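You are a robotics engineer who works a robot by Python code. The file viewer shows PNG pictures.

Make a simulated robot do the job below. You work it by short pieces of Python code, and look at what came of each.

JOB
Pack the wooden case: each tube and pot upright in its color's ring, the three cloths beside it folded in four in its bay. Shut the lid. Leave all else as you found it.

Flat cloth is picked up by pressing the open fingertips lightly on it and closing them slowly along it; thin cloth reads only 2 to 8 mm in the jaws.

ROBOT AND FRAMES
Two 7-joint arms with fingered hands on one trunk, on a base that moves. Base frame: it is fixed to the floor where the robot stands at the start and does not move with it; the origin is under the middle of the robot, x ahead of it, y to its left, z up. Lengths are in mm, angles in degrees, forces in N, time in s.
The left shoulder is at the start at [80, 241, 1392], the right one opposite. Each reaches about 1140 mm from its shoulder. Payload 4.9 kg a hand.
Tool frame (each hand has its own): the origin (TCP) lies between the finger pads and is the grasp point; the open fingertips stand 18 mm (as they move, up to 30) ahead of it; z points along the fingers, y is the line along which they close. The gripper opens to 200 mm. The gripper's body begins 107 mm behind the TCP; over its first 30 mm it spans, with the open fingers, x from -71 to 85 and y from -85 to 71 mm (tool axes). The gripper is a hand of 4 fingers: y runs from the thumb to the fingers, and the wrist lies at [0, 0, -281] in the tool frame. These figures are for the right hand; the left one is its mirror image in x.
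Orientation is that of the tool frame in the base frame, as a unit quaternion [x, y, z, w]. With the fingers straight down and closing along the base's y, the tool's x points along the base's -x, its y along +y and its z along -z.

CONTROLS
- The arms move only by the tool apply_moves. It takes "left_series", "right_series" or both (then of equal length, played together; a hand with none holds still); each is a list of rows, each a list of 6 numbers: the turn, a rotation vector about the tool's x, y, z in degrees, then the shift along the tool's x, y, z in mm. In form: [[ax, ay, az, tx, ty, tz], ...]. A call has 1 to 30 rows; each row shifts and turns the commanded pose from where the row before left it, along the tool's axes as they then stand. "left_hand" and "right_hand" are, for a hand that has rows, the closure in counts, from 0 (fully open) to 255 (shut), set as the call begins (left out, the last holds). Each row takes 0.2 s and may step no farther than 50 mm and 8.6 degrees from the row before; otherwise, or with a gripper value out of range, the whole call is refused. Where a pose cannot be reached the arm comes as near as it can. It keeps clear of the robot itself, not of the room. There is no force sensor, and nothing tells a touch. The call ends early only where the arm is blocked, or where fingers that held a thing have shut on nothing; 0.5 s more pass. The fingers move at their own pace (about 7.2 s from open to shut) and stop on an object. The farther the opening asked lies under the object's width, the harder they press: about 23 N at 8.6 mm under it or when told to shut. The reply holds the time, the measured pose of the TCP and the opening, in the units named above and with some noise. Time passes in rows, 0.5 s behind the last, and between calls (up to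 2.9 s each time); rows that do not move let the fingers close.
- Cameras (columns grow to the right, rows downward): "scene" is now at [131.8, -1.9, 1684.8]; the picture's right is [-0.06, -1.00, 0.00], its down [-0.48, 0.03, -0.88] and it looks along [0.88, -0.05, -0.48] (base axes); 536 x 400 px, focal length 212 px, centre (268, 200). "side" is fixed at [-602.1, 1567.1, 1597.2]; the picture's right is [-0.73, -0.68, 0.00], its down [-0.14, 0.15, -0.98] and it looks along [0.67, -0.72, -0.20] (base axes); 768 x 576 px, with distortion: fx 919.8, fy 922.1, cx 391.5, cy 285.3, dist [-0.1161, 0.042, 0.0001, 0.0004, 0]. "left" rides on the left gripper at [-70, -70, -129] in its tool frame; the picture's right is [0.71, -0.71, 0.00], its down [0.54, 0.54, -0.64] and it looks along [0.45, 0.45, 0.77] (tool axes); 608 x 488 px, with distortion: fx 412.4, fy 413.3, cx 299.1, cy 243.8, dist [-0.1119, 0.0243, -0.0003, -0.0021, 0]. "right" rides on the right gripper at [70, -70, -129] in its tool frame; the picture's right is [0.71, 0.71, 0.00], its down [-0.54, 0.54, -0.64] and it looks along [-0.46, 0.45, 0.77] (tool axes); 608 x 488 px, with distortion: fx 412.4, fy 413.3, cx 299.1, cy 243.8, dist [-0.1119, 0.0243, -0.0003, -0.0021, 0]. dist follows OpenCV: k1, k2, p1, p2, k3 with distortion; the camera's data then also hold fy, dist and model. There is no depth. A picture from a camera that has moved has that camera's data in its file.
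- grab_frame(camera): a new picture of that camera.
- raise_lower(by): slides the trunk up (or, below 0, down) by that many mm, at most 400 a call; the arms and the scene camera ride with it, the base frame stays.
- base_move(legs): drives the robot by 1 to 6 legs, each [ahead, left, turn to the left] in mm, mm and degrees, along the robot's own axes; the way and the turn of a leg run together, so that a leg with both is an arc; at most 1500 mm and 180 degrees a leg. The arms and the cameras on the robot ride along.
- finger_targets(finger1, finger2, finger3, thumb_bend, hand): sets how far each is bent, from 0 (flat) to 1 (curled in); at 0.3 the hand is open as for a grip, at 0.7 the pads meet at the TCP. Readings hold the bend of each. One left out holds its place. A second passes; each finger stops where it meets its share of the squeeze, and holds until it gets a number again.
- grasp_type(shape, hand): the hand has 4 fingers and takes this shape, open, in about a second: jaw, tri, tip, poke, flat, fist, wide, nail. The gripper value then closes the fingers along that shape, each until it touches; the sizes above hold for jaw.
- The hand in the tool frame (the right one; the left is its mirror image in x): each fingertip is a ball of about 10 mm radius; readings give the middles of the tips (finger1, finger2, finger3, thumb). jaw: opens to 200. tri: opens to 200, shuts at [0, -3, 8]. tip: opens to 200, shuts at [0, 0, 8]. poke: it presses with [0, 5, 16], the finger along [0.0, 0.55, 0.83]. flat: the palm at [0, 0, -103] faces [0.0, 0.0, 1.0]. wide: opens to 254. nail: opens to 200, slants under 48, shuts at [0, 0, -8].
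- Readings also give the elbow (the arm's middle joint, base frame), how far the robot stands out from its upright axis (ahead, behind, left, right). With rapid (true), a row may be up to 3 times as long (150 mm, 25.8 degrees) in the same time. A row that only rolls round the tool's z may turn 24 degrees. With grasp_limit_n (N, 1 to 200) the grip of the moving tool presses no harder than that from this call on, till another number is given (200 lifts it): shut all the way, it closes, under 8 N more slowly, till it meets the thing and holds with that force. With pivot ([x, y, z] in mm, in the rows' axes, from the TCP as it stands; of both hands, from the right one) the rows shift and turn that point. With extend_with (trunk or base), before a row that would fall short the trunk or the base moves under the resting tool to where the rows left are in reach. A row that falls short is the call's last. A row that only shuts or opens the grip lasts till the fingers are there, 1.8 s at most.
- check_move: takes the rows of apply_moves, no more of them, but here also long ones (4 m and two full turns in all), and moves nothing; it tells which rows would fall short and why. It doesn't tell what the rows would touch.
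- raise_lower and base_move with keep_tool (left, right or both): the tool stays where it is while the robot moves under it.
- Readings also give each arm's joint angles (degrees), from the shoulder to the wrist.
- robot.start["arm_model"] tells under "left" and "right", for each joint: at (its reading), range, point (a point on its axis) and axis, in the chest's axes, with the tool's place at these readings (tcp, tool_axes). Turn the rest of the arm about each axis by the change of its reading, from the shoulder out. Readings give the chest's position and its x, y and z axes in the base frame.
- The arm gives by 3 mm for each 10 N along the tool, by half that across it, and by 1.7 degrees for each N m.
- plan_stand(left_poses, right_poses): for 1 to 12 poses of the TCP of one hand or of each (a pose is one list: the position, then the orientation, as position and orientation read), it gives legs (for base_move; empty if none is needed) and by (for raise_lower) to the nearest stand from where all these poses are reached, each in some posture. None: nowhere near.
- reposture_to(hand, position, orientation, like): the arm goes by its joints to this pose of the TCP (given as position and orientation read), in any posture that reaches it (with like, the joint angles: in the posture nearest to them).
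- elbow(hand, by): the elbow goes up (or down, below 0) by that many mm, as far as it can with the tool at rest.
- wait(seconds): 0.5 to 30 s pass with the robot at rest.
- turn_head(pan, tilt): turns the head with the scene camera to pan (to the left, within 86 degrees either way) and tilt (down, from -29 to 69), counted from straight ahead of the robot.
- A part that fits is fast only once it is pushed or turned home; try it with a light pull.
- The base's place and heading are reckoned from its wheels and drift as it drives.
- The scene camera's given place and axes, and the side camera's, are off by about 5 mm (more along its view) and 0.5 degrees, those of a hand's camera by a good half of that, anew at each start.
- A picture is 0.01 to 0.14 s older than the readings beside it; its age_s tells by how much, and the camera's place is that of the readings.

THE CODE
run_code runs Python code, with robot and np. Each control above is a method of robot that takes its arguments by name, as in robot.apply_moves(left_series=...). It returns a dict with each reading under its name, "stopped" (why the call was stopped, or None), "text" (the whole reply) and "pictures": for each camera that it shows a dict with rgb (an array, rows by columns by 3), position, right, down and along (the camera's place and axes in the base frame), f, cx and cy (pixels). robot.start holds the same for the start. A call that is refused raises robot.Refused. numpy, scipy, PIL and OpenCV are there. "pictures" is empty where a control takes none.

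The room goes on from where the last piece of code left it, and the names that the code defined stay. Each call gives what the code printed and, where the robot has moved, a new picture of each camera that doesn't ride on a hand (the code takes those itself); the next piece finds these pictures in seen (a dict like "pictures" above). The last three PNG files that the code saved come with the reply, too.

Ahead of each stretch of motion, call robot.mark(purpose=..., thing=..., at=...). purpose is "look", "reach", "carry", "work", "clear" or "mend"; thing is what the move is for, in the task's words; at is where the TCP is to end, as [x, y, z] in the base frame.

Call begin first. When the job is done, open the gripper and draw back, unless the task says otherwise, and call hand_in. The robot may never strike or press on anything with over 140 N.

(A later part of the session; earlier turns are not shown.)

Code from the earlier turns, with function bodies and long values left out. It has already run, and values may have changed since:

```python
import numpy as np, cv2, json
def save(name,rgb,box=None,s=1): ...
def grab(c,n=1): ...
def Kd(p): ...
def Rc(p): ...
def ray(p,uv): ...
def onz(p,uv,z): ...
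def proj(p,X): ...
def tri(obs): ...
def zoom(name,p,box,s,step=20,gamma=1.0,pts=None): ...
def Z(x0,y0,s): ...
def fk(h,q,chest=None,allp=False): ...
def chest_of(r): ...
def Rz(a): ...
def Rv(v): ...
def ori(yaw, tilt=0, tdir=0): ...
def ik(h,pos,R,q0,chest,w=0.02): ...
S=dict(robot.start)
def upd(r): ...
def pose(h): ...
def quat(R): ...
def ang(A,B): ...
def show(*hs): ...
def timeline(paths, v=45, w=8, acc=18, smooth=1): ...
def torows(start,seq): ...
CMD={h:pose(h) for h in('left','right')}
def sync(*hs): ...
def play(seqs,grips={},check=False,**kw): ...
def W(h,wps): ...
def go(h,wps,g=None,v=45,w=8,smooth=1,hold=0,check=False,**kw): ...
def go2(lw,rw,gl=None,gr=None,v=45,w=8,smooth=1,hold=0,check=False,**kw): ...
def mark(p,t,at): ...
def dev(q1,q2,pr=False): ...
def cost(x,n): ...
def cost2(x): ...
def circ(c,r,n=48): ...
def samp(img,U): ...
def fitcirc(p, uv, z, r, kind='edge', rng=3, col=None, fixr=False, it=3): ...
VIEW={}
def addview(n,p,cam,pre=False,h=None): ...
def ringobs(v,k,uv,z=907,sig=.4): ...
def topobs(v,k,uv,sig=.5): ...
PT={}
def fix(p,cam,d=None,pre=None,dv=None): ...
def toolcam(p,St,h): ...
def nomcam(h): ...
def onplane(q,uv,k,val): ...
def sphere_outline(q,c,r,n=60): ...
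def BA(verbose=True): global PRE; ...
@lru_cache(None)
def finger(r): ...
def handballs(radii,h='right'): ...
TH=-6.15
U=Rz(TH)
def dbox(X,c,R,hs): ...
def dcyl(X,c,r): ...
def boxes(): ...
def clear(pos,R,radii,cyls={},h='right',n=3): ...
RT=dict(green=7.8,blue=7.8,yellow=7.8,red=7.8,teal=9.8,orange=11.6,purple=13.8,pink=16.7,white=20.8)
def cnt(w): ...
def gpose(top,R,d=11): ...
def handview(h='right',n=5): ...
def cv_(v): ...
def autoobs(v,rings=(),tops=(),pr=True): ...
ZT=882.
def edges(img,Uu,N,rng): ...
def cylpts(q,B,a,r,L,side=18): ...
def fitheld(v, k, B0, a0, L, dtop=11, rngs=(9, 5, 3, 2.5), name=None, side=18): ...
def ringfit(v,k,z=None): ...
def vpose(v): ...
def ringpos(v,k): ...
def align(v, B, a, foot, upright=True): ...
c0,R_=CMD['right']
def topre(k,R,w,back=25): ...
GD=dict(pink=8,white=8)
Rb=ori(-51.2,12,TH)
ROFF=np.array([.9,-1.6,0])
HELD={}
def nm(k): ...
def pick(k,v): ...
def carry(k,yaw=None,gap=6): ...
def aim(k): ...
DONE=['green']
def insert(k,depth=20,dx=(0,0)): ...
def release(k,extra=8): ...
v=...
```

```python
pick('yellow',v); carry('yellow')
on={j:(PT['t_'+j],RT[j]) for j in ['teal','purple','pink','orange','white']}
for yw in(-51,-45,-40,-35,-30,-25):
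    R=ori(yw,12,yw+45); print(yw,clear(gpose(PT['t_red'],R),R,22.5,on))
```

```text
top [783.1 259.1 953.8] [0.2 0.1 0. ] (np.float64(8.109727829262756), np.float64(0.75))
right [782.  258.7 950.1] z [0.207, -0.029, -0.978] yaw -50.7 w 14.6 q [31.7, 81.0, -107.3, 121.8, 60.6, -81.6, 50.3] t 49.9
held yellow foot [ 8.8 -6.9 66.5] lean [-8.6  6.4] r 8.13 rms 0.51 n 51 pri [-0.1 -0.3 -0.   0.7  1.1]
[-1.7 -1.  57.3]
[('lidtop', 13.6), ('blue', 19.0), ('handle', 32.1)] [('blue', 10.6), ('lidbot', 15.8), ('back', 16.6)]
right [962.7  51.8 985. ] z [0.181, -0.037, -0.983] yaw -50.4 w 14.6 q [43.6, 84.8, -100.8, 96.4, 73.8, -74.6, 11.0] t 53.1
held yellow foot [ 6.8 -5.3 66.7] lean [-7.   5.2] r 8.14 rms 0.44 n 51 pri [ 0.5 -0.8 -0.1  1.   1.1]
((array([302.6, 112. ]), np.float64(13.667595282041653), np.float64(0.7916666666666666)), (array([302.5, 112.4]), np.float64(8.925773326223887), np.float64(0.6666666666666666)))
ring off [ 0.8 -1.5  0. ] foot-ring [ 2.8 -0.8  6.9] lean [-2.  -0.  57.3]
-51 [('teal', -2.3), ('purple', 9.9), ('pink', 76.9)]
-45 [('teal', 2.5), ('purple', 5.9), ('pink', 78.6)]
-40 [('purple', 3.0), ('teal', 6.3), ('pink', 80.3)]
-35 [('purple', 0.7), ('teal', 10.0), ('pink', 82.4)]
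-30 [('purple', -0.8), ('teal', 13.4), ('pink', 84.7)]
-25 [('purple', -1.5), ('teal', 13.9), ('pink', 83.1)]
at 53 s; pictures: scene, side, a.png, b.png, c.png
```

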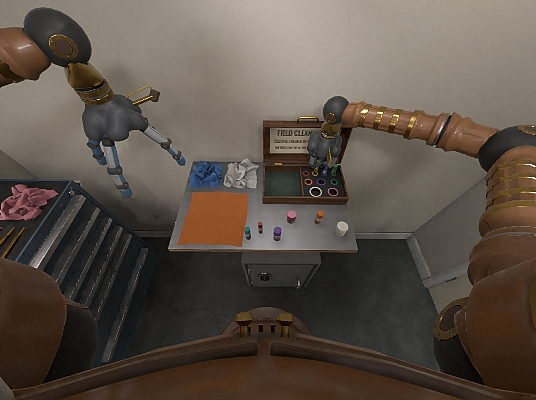

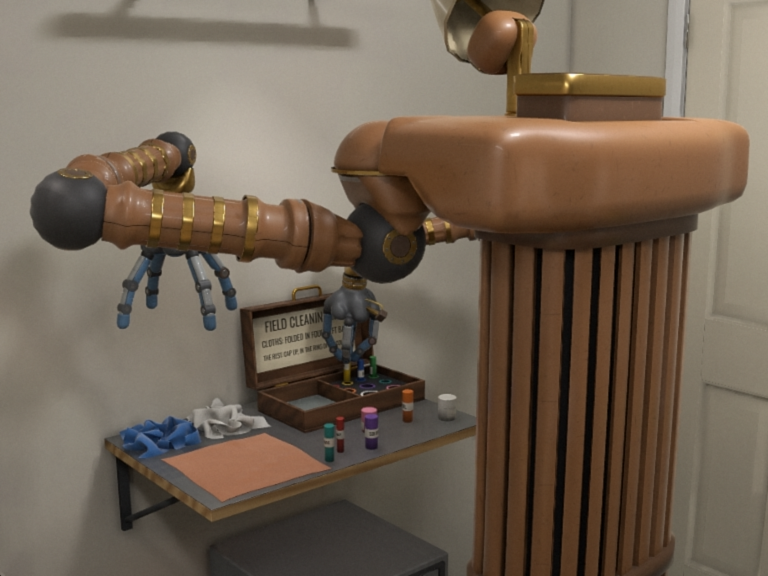

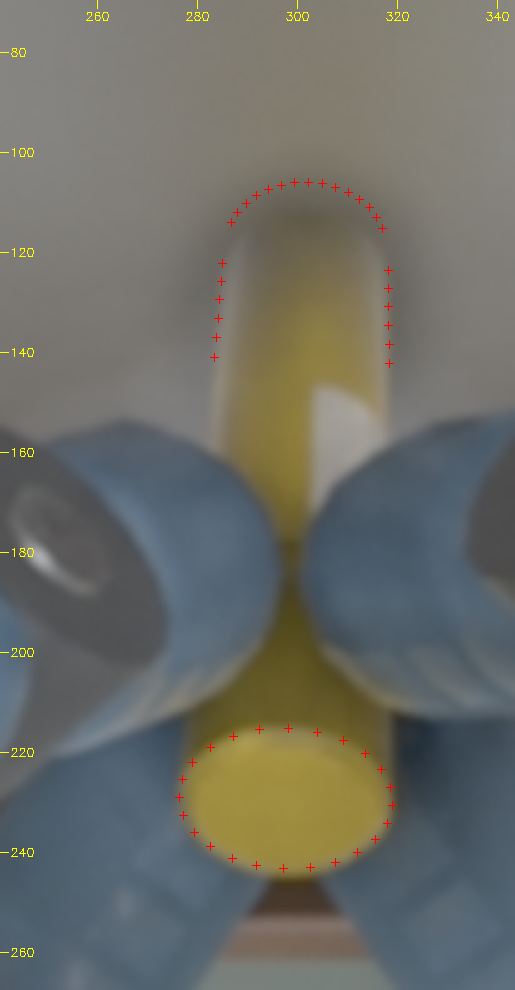

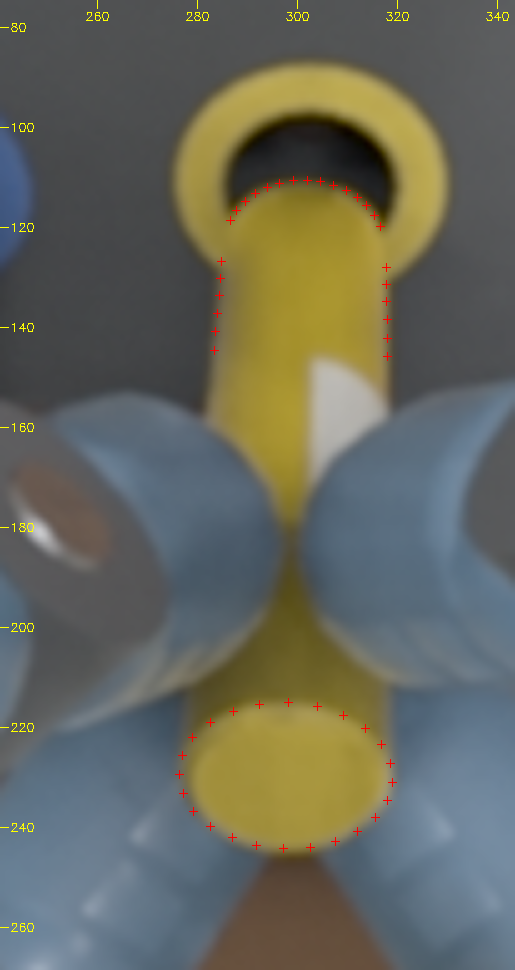

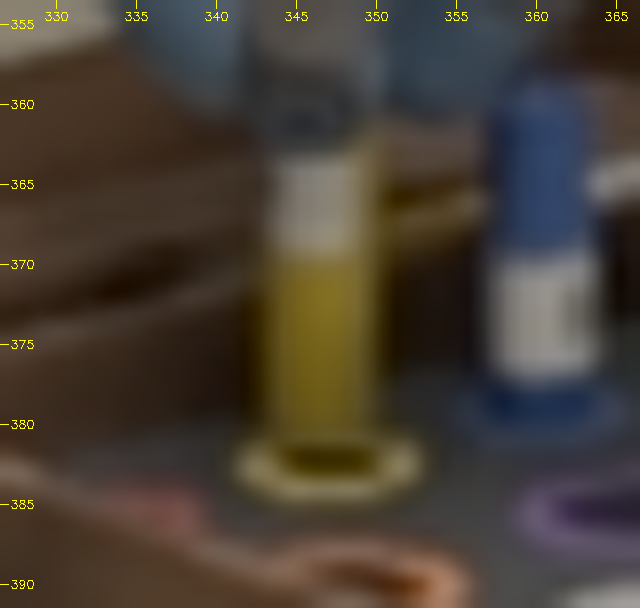

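```python
def err():
    p,R=vpose(HELD['v']); return np.linalg.norm((p+R@HELD['B']-HELD['rp'])[:2]),np.degrees(np.linalg.norm((R@HELD['a'])[:2]))
def trim(k):
    e,l=err()
    if e>1.8 or l>1.2:
        tp,tR=align(HELD['v'],HELD['B'],HELD['a'],HELD['rp']+[0,0,4.5]); go('right',[(tp,tR)],v=3,w=1.5); aim(k)
    return err()[0]<1.8
on={j:(PT['t_'+j],RT[j]) for j in ['red','purple']}
Rt=ori(-25,8,20); print(clear(gpose(PT['t_teal'],Rt),Rt,RT['teal']+15,on))
if trim('yellow') and insert('yellow'):
    release('yellow')
def topre(k,R,back=25,extra=9):
    c0,R_=CMD['right']; g=gpose(PT['t_'+k],R,GD.get(k,11)); zt=max(g[2]+45,1003)
    mark('reach',nm(k),g)
    b=np.r_[c0[:2],1025]+U@[-back,0,0]; wp=[c0+[0,0,16],np.r_[c0[:2],max(c0[2]+30,992)]+U@[-3,0,0],b,(np.r_[g[:2],zt+12]*.85+b*.15,R),(np.r_[g[:2],g[2]+45],R)]
    s=timeline([W('right',wp)],[12,22,35,45,25],8)[0]; s.append(s[-1])
    w=2*RT[k]+extra
    if abs(w-S['right_grip_width'])>2.5:
        n=next(i for i,x in enumerate(s) if x[0][2]>990)+1
        play({'right':s[:n]}); play({'right':s[n:]},{'right':cnt(w)})
    else: play({'right':s})
    show('right'); v=handview(); zoom('a.png',cv_(v),(0,0,608,488),1.5,40,pts=[PT[k] for k in PT if k[:2] in('t_','r_')]); return v
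if 'yellow' in DONE: v=topre('teal',Rt)
```

```text
[('red', 16.6), ('purple', 40.6), ('front', 116.0)]
held yellow foot [ 7.  -5.4 66.5] lean [-7.1  5.6] r 8.13 rms 0.46 n 51 pri [ 0.2 -0.7 -0.1  0.9  1.1]
((array([301.3, 121.2]), np.float64(13.66813539325122), np.float64(0.7916666666666666)), (array([301.1, 121.8]), np.float64(9.09549637394973), np.float64(0.5625)))
ring off [ 1.  -1.4  0. ] foot-ring [-0.8  0.1  4.1] lean [ 0.4  0.6 57.3]
right [962.9  52.4 958. ] z [0.145, -0.044, -0.988] yaw -50.6 w 15.1 q [42.1, 83.2, -102.2, 93.4, 74.1, -74.5, 9.7] t 55.6
cap shift px [0 0] 0.99 tcp-cmd [ 0.  -1.1 -1. ]
opening 23.8
right [685.1 372.8 996.4] z [0.135, 0.043, -0.99] yaw -25.0 w 27.8 q [18.8, 82.8, -102.6, 127.6, 68.1, -84.0, 40.3] t 61.0
at 61 s; pictures: scene, side, c.png, b.png, a.png
```

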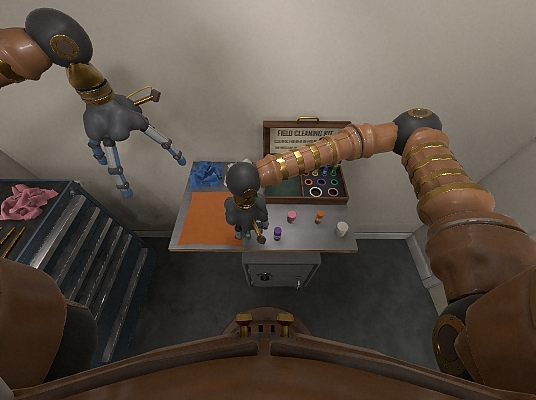

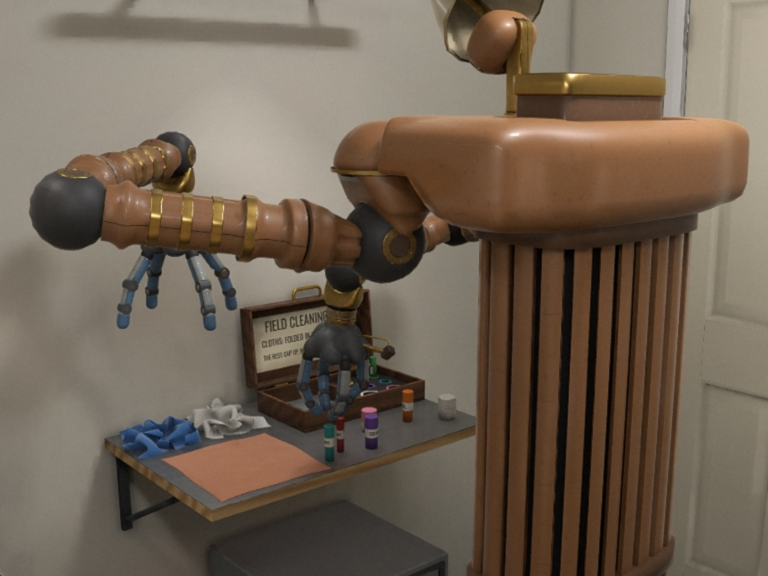

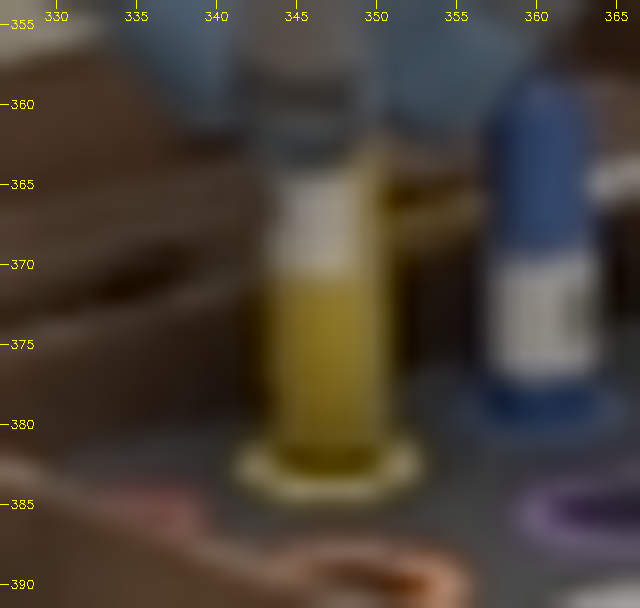

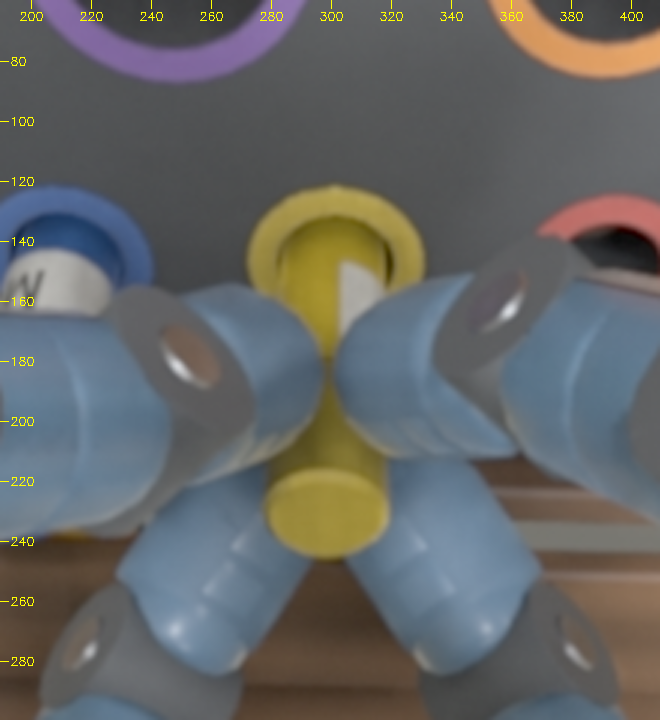

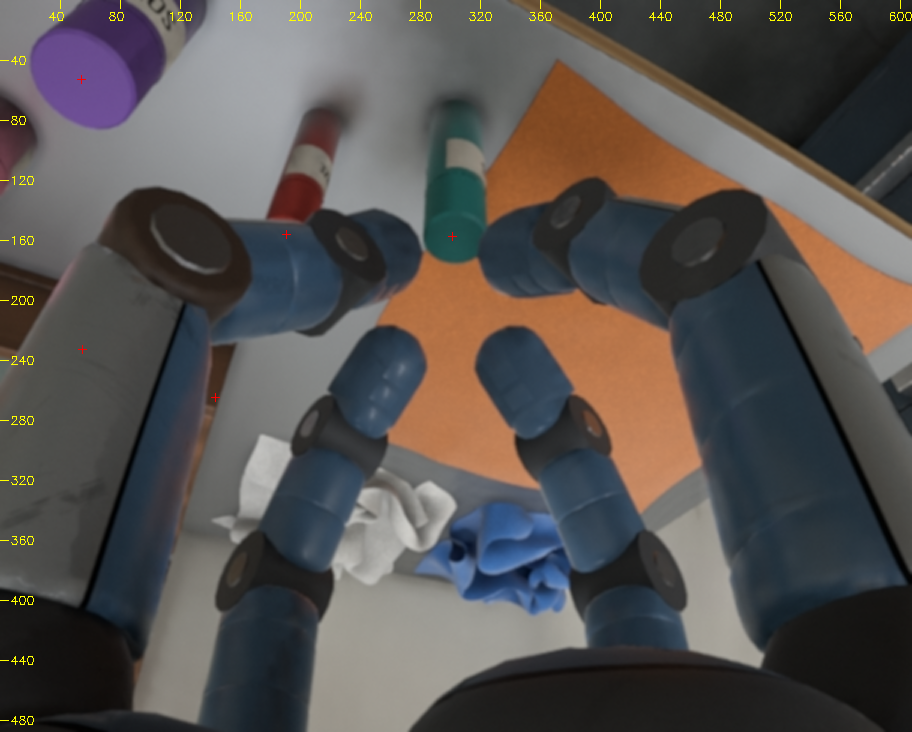

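```python
vteal=v
pick('teal',v); carry('teal',yaw=-26)
```

```text
top [686.2 374.7 955.6] [0.2 0.9 0. ] (np.float64(9.734695598630875), np.float64(0.47916666666666674))
right [685.  374.2 952.3] z [0.135, 0.043, -0.99] yaw -25.0 w 16.2 q [18.5, 80.1, -107.0, 125.5, 63.5, -81.6, 40.1] t 63.7
held teal foot [ 4.1 -4.7 69.7] lean [-3.9  5.2] r 10.09 rms 0.64 n 51 pri [ 0.8 -0.8 -0.1  1.2  1. ]
[-2.   0.5 57.3]
[('green', 26.4), ('blue', 31.0), ('right', 40.9)] [('blue', 9.8), ('right', 14.7), ('green', 15.8)]
right [905.2 -22.1 987.2] z [0.109, 0.01, -0.994] yaw -51.1 w 15.9 q [54.5, 84.6, -100.3, 101.4, 78.5, -75.9, 4.0] t 68.3
held teal foot [ 5.4 -2.8 69.3] lean [-4.9  3.6] r 10.11 rms 0.4 n 51 pri [ 0.3 -1.  -0.1  1.   1. ]
((array([296.2, 118.6]), np.float64(15.597096932348634), np.float64(0.7708333333333333)), (array([296.2, 118.8]), np.float64(10.898320849403625), np.float64(0.625)))
ring off [ 0.4 -1.1  0. ] foot-ring [1.8 3.  6.8] lean [-0.4 -2.1 57.3]
at 68 s; pictures: scene, side, a.png, b.png, c.png
```

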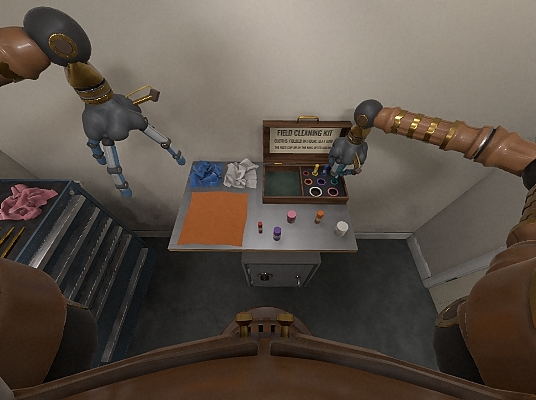

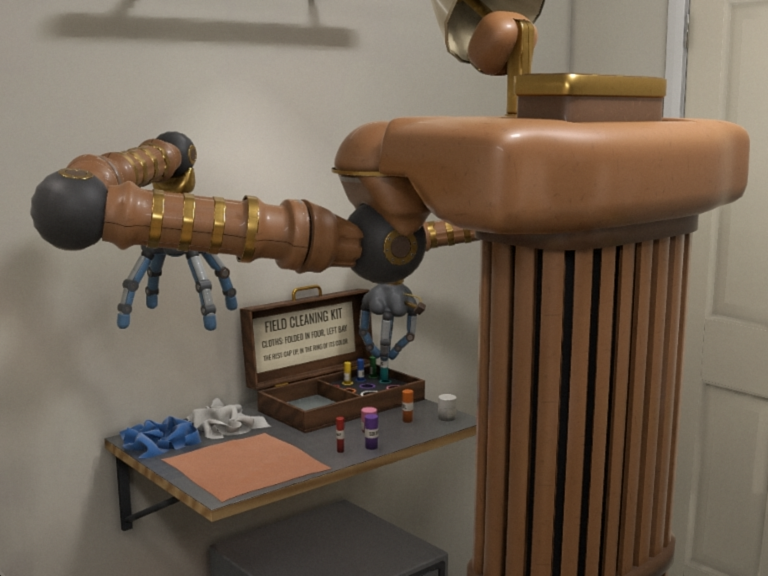

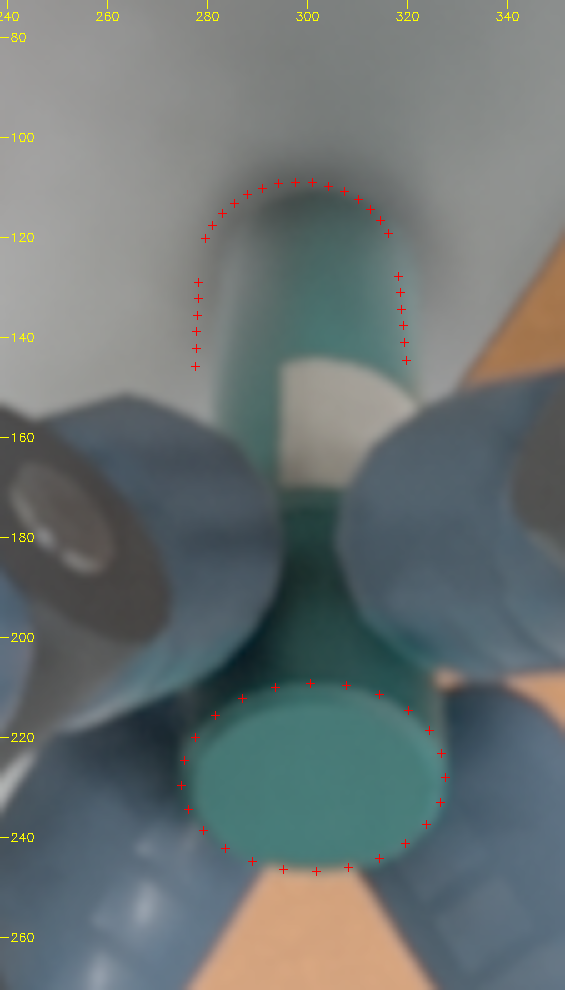

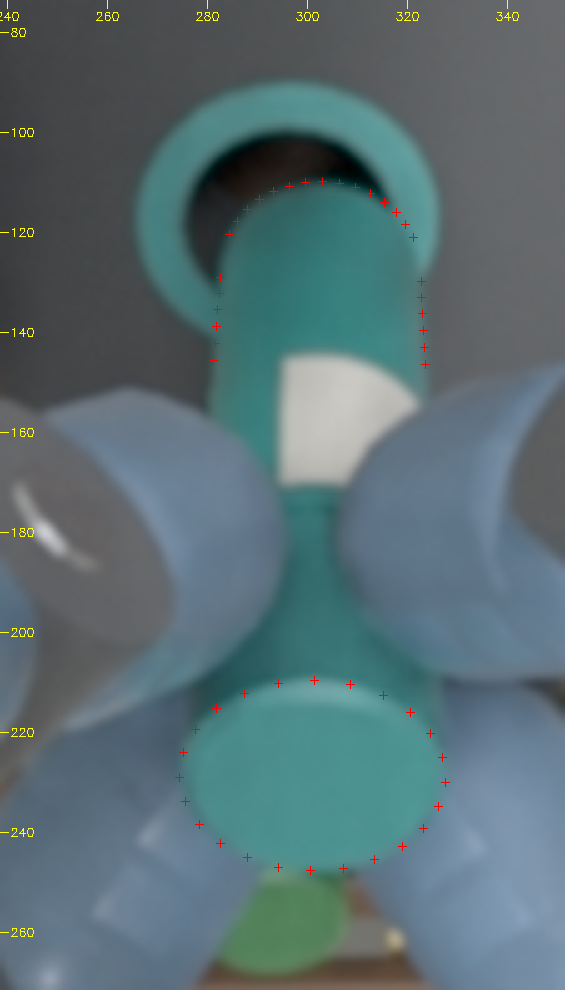

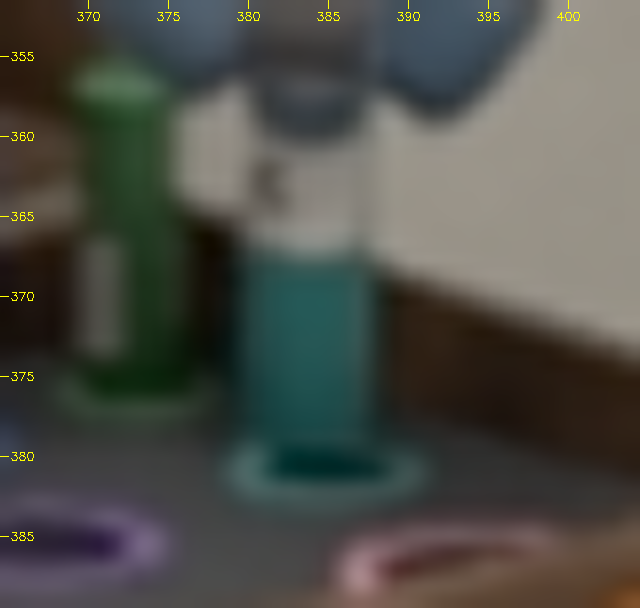

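```python
Rr=ori(-58,12,-13); print(clear(gpose(PT['t_red'],Rr),Rr,23,{'purple':(PT['t_purple'],14)}))
if trim('teal') and insert('teal'):
    release('teal',6); v=topre('red',Rr)
```

```text
[('purple', 14.7), ('front', 104.9), ('left', 104.9)]
held teal foot [ 5.4 -2.9 69.3] lean [-4.9  3.7] r 10.1 rms 0.47 n 51 pri [ 0.3 -0.9 -0.1  1.   1. ]
((array([301.7, 122.6]), np.float64(15.56656768210981), np.float64(0.7708333333333333)), (array([301.8, 123.5]), np.float64(11.212329533903418), np.float64(0.6249999999999999)))
ring off [ 0.5 -1.4  0. ] foot-ring [-0.1  0.5  5.1] lean [-0.1 -0.  57.3]
right [904.  -22.6 959.8] z [0.103, -0.025, -0.994] yaw -50.9 w 15.9 q [53.3, 83.4, -102.9, 100.5, 75.6, -75.1, 5.1] t 70.6
cap shift px [0 0] 0.92 tcp-cmd [ 0.5  0.7 -0.7]
opening 25.1
right [702.1 326.5 994.7] z [0.202, -0.046, -0.978] yaw -57.2 w 24.8 q [22.5, 79.7, -102.0, 129.4, 63.4, -92.6, 70.3] t 75.4
at 75 s; pictures: scene, side, c.png, b.png, a.png
```

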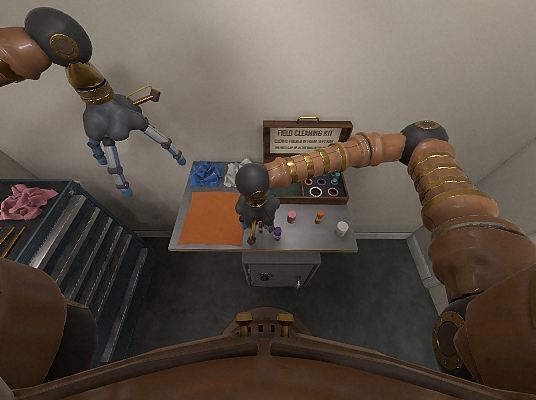

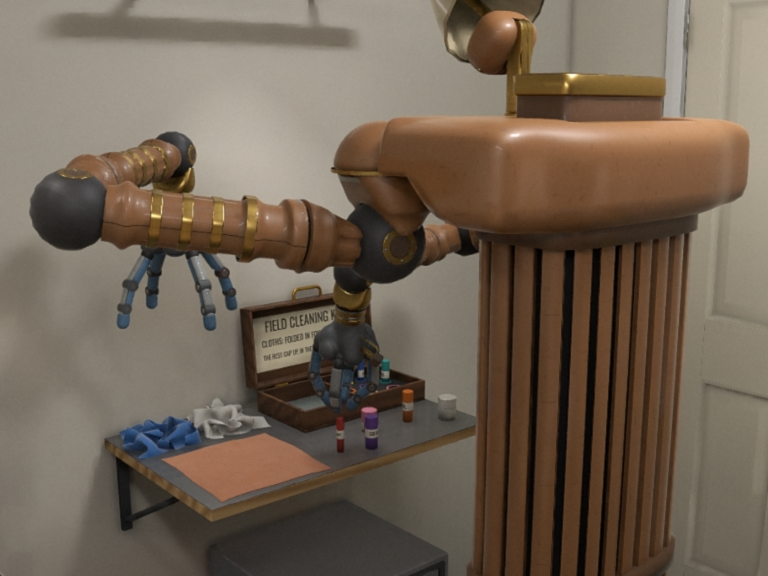

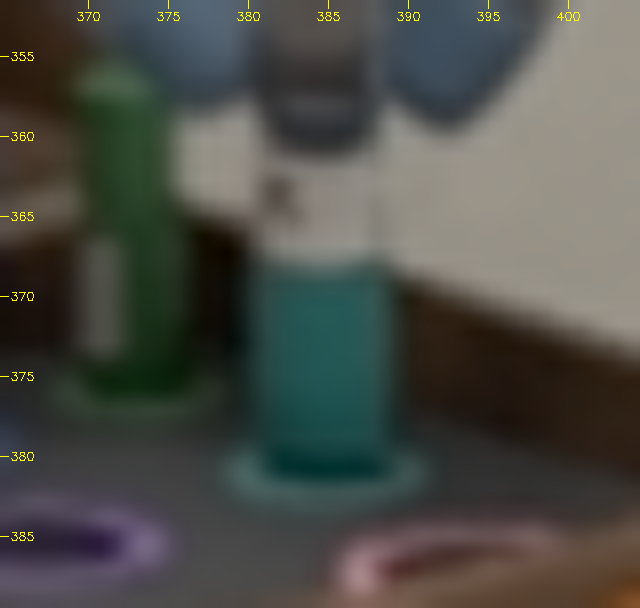

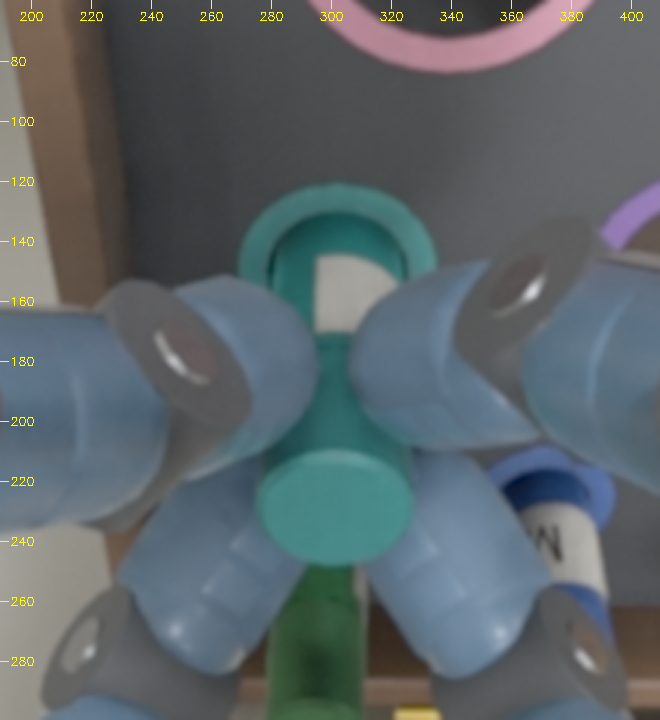

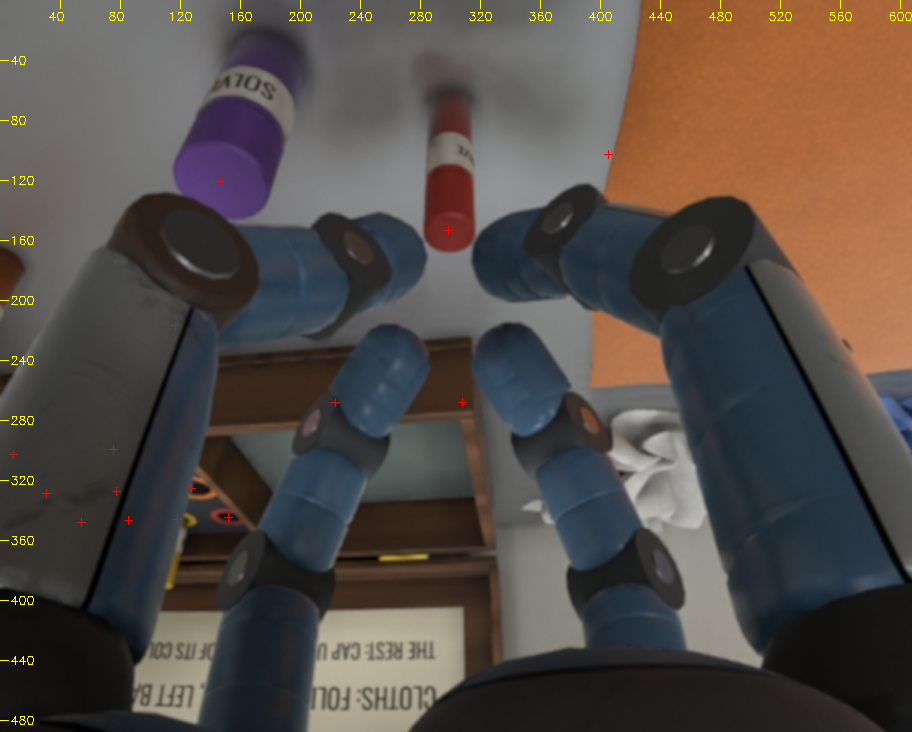

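```python
pick('red',v); carry('red',yaw=6.8)
```

```text
top [704.8 325.9 953.8] [1. 0. 0.] (np.float64(7.898888933786998), np.float64(0.7083333333333334))
right [703.5 326.2 950.3] z [0.202, -0.046, -0.978] yaw -57.2 w 9.7 q [22.6, 77.2, -106.8, 127.1, 58.5, -89.8, 69.8] t 78.5
held red foot [ 5.6 -5.6 67.1] lean [-5.8  7.2] r 7.86 rms 0.51 n 51 pri [-0.2 -1.8 -0.2  1.6  0.2]
[-2.5  1.6 57.2]
[('lidtop', 12.4), ('yellow', 17.9), ('handle', 28.6)] [('yellow', 7.4), ('div', 9.6), ('back', 17.0)]
right [965.4  91.9 984.8] z [0.161, -0.007, -0.987] yaw -51.1 w 10.0 q [40.6, 82.3, -97.9, 95.2, 74.0, -77.1, 12.4] t 82.0
held red foot [ 4.9 -4.8 67.2] lean [-5.2  6.7] r 7.95 rms 0.44 n 51 pri [ 0.3 -1.6 -0.2  1.3  0.5]
((array([301.7, 118. ]), np.float64(13.61577912166079), np.float64(0.7916666666666666)), (array([301.6, 118.3]), np.float64(8.90401784232441), np.float64(0.625)))
ring off [ 1.1 -1.3  0. ] foot-ring [ 1.1 -1.6  6.4] lean [-0.8  0.5 57.3]
at 82 s; pictures: scene, side, a.png, b.png, c.png
```

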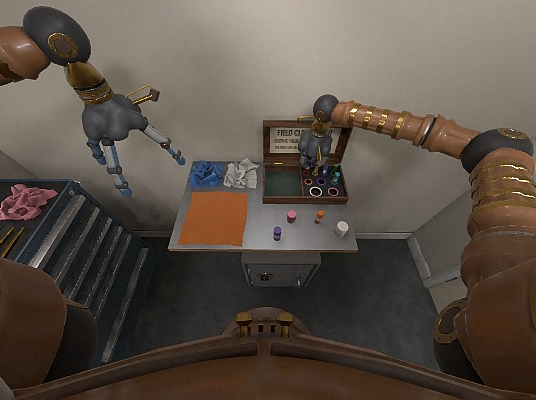

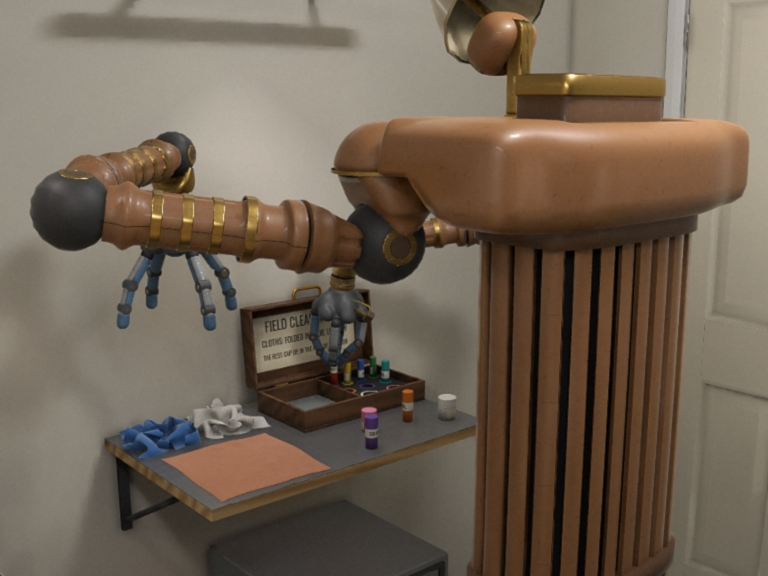

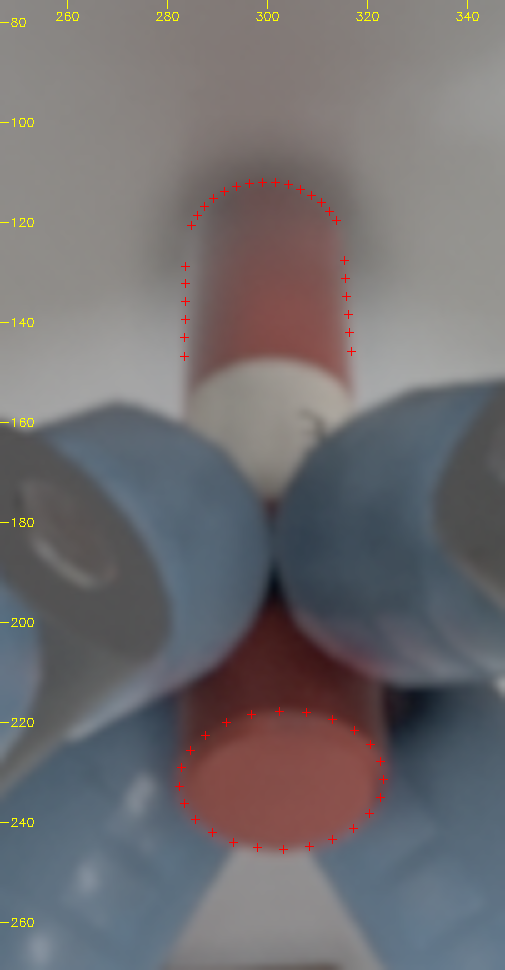

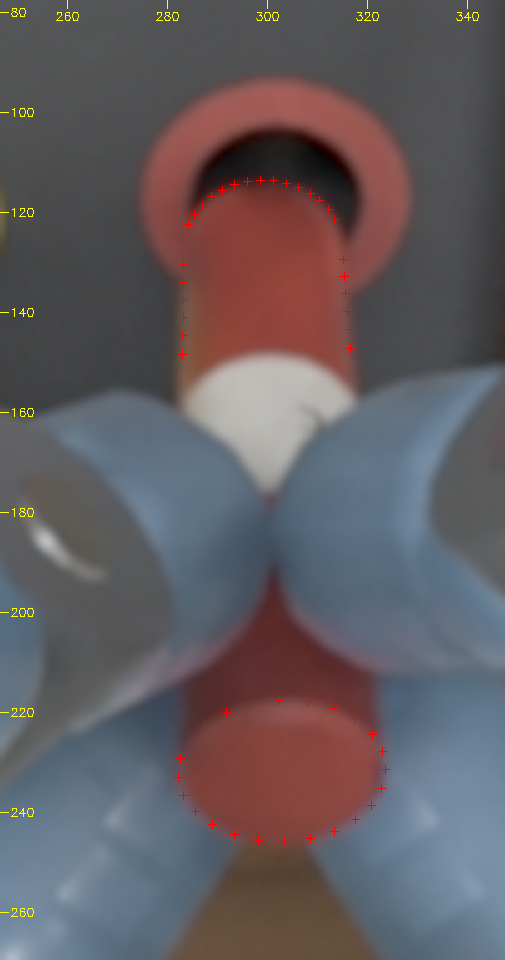

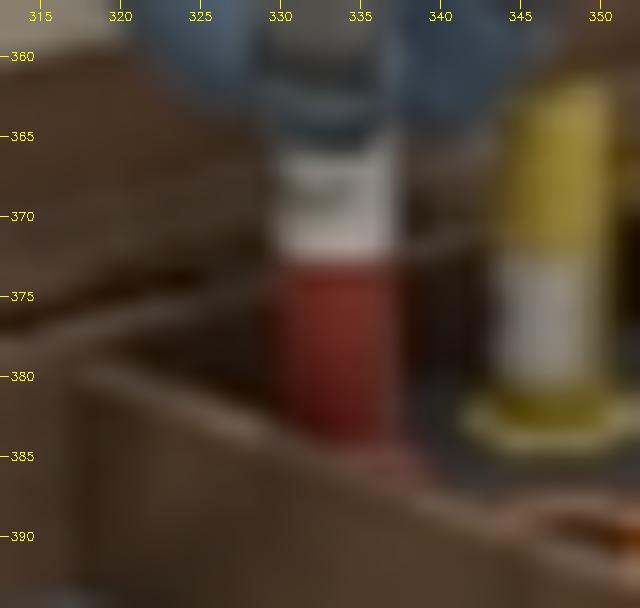

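```python
Rp=ori(-51.2)
if trim('red') and insert('red'):
    release('red',7); v=topre('pink',Rp,extra=11)
```

```text
held red foot [ 5.  -4.8 67.3] lean [-5.3  6.8] r 7.96 rms 0.47 n 51 pri [-0.2 -1.4 -0.1  0.9  0.5]
((array([298.2, 121.7]), np.float64(13.628373412783134), np.float64(0.7916666666666666)), (array([298.2, 121.9]), np.float64(8.857512416463111), np.float64(0.5625)))
ring off [ 1.1 -1.3  0. ] foot-ring [0.3 0.3 4.5] lean [-0.1 -0.1 57.3]
right [965.1  92.7 958.5] z [0.151, 0.005, -0.989] yaw -51.2 w 9.7 q [40.2, 80.6, -99.5, 93.6, 73.1, -75.2, 11.8] t 84.3
cap shift px [0 0] 0.99 tcp-cmd [ 0.7 -0.4 -0.4]
opening 22.4
right [745.4 198.6 975. ] z [0.0, -0.004, -1.0] yaw -51.2 w 43.5 q [41.1, 80.3, -102.7, 123.0, 74.6, -85.0, 39.0] t 88.4
at 88 s; pictures: scene, side, c.png, b.png, a.png
```

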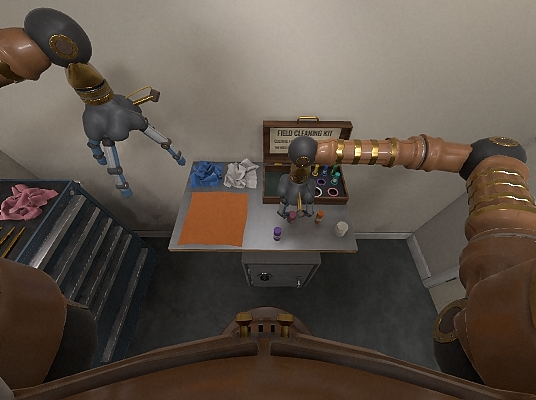

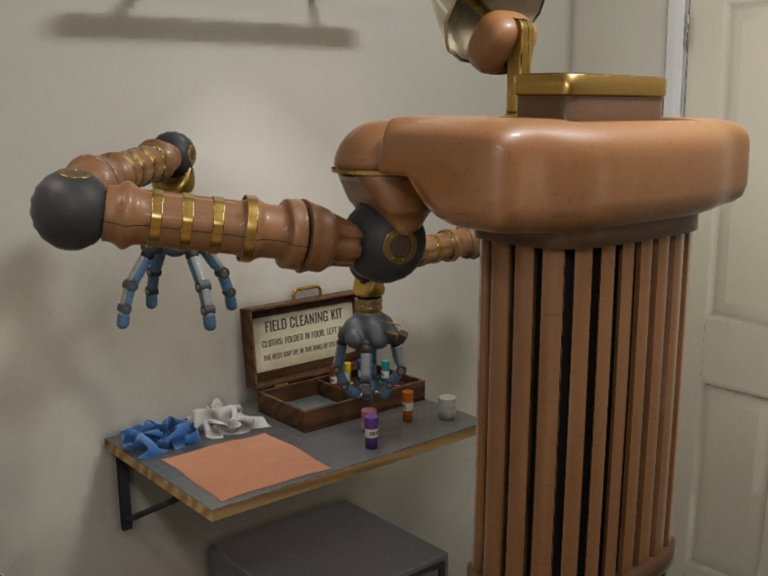

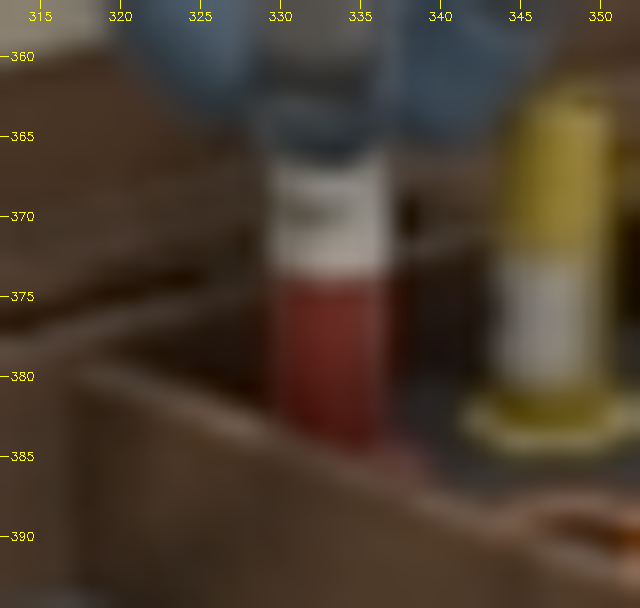

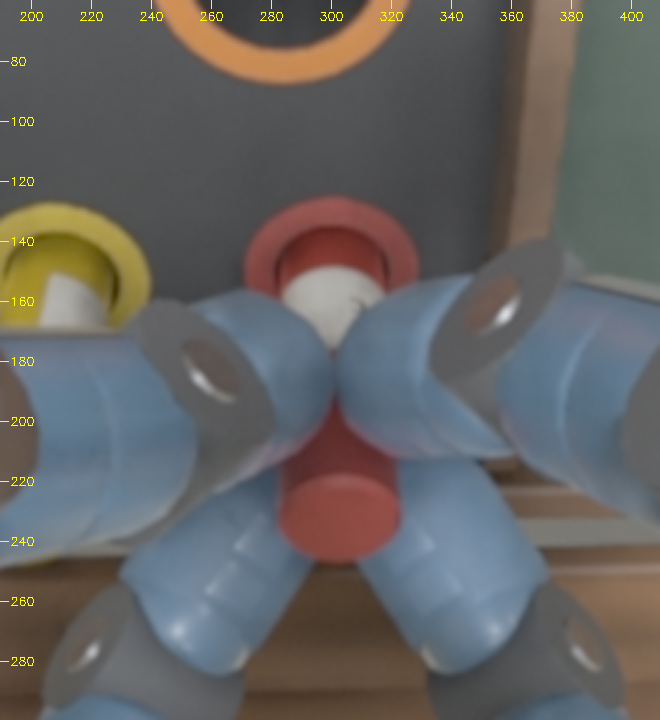

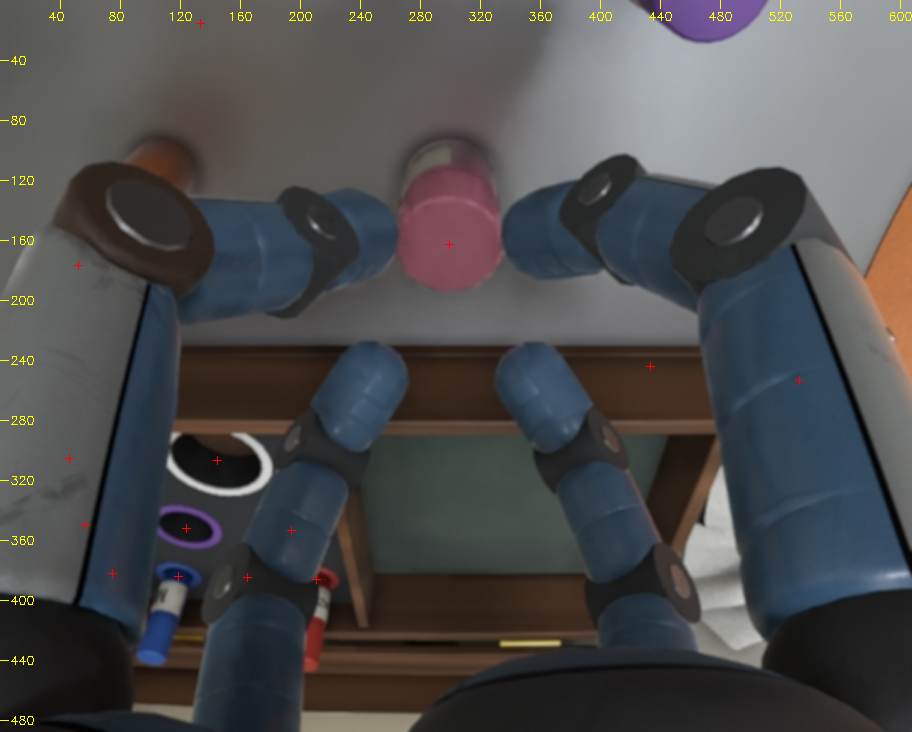

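```python
RT['pink']=16.9; RT['white']=20.9; RT['purple']=13.95; RT['orange']=11.8
pick('pink',v); carry('pink')
```

```text
top [746.3 198.4 930.5] [0.5 0.  0. ] (np.float64(16.83472544526007), np.float64(0.8333333333333334))
right [747.4 197.8 930.6] z [-0.001, -0.002, -1.0] yaw -51.2 w 28.4 q [40.9, 77.8, -106.8, 120.5, 70.6, -82.2, 38.0] t 91.0
held pink foot [ 0.3  1.3 48.2] lean [ 0.5 -0.8] r 16.81 rms 0.42 n 39 pri [ 0.1 -0.9  0.   0.2 -0.3]
[-0.9  0.  57.3]
[('teal', 12.0), ('front', 25.8), ('right', 26.9)] [('front', 5.5), ('right', 6.7), ('teal', 8.5)]
right [851.7  -3.  964.7] z [-0.018, -0.005, -1.0] yaw -51.1 w 28.4 q [54.4, 82.5, -101.8, 104.5, 80.1, -81.4, 6.8] t 94.2
held pink foot [ 0.8  0.9 48.2] lean [-0.2 -0.6] r 16.88 rms 0.46 n 39 pri [ 0.  -0.5  0.   0.2 -0.1]
((array([303.6, 153.4]), np.float64(22.642377834866647), np.float64(0.41666666666666663)), (array([303.7, 153.5]), np.float64(17.935602067825933), np.float64(0.4791666666666667)))
ring off [ 0.5 -1.1  0. ] foot-ring [-0.5 -0.9  5.5] lean [ 0.6 -0.3 57.3]
at 94 s; pictures: scene, side, a.png, b.png, c.png
```

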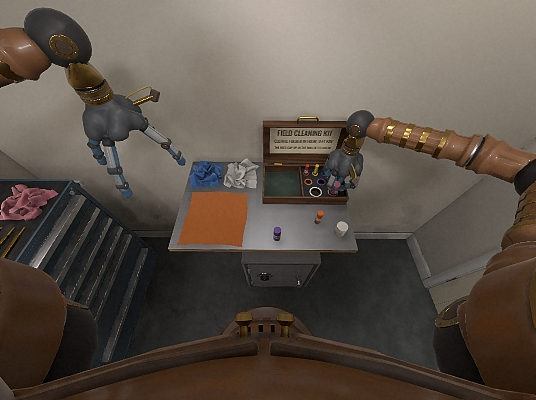

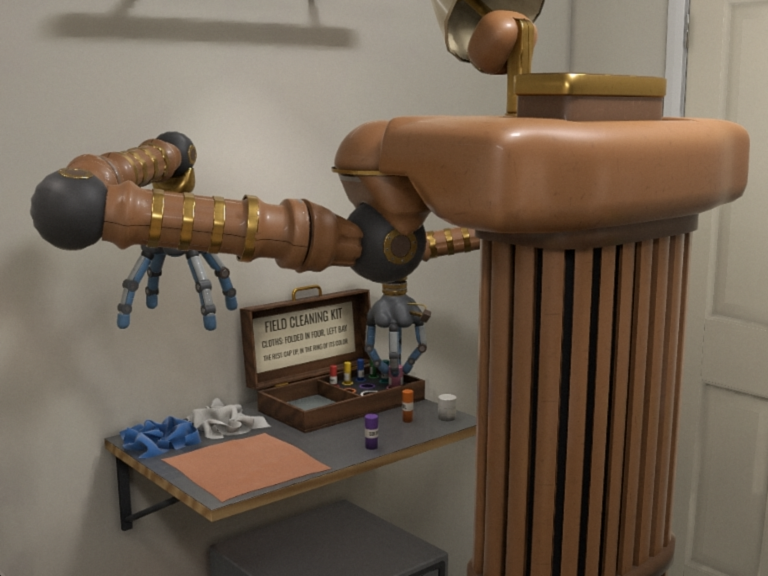

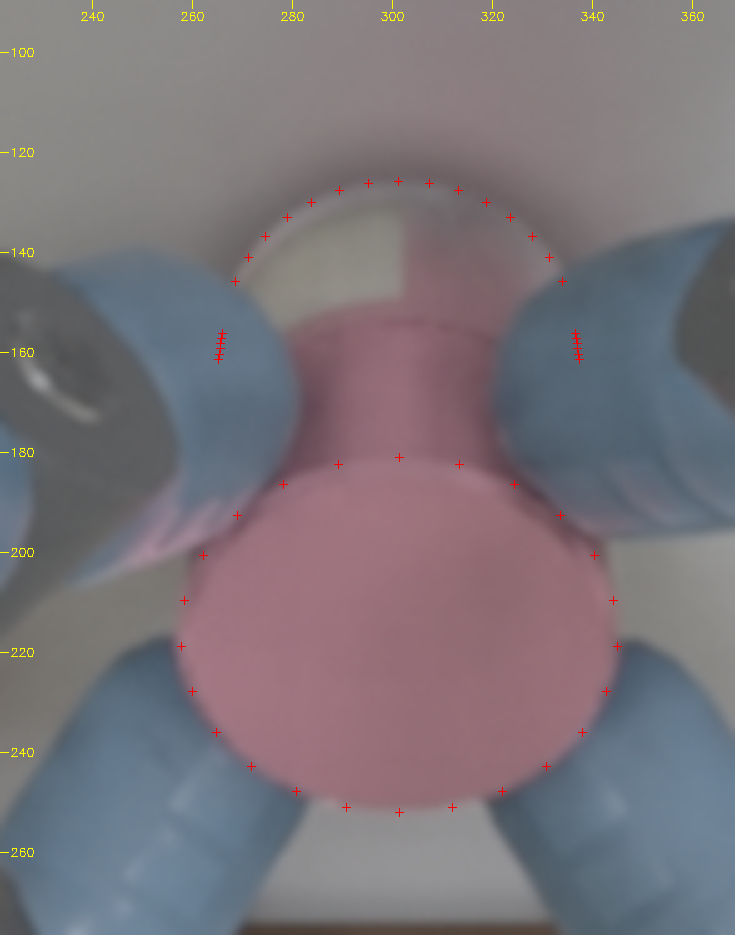

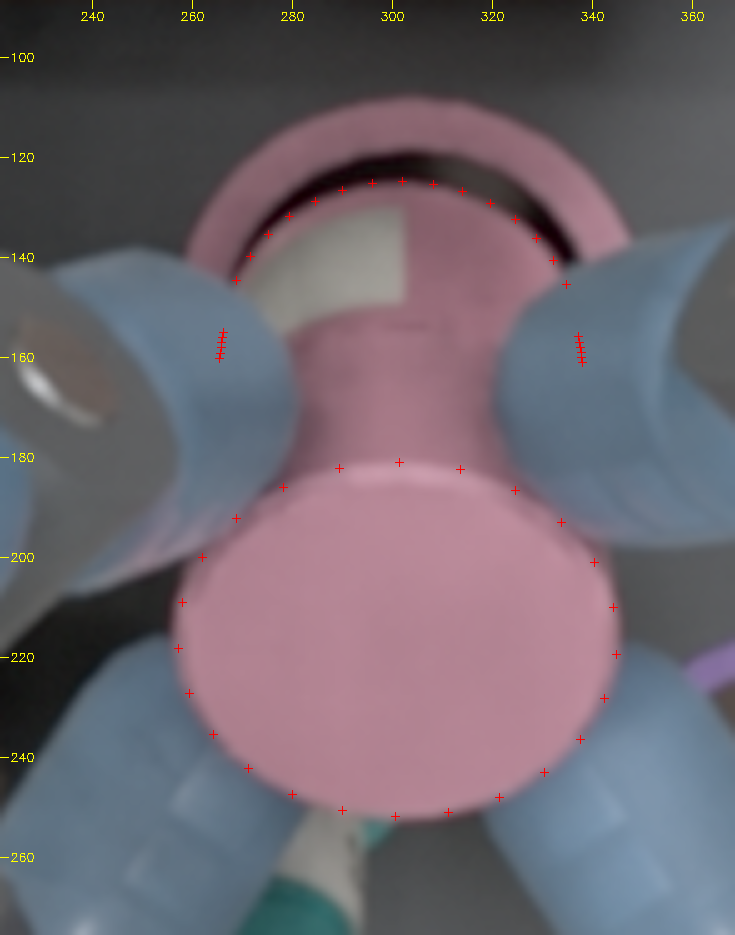

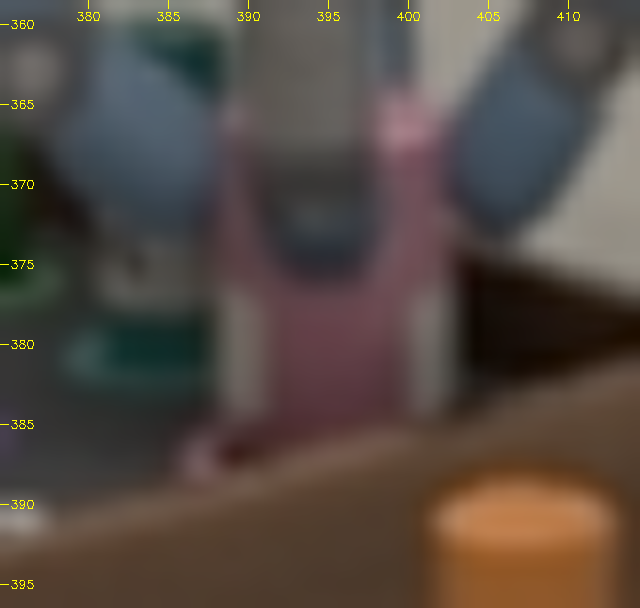

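```python
on={j:(PT['t_'+j],RT[j]) for j in ['orange','purple']}
print(clear(gpose(PT['t_white'],Rp,8),Rp,21+16,on))
if trim('pink') and insert('pink'):
    release('pink',6); v=topre('white',Rp,extra=11)
```

```text
[('orange', 13.3), ('front', 78.2), ('right', 78.3)]
right [852.7  -1.9 939.5] z [-0.018, -0.005, -1.0] yaw -51.1 w 28.4 q [54.0, 80.6, -103.2, 103.1, 78.0, -80.2, 6.4] t 95.9
cap shift px [0 0] 0.96 tcp-cmd [ 0.9 -0.6 -0.4]
opening 38.9
right [675.2  16.5 976.9] z [-0.004, -0.0, -1.0] yaw -51.1 w 52.1 q [69.3, 83.2, -107.1, 133.5, 73.2, -82.6, 21.4] t 101.4
at 101 s; pictures: scene, side, b.png, a.png
```

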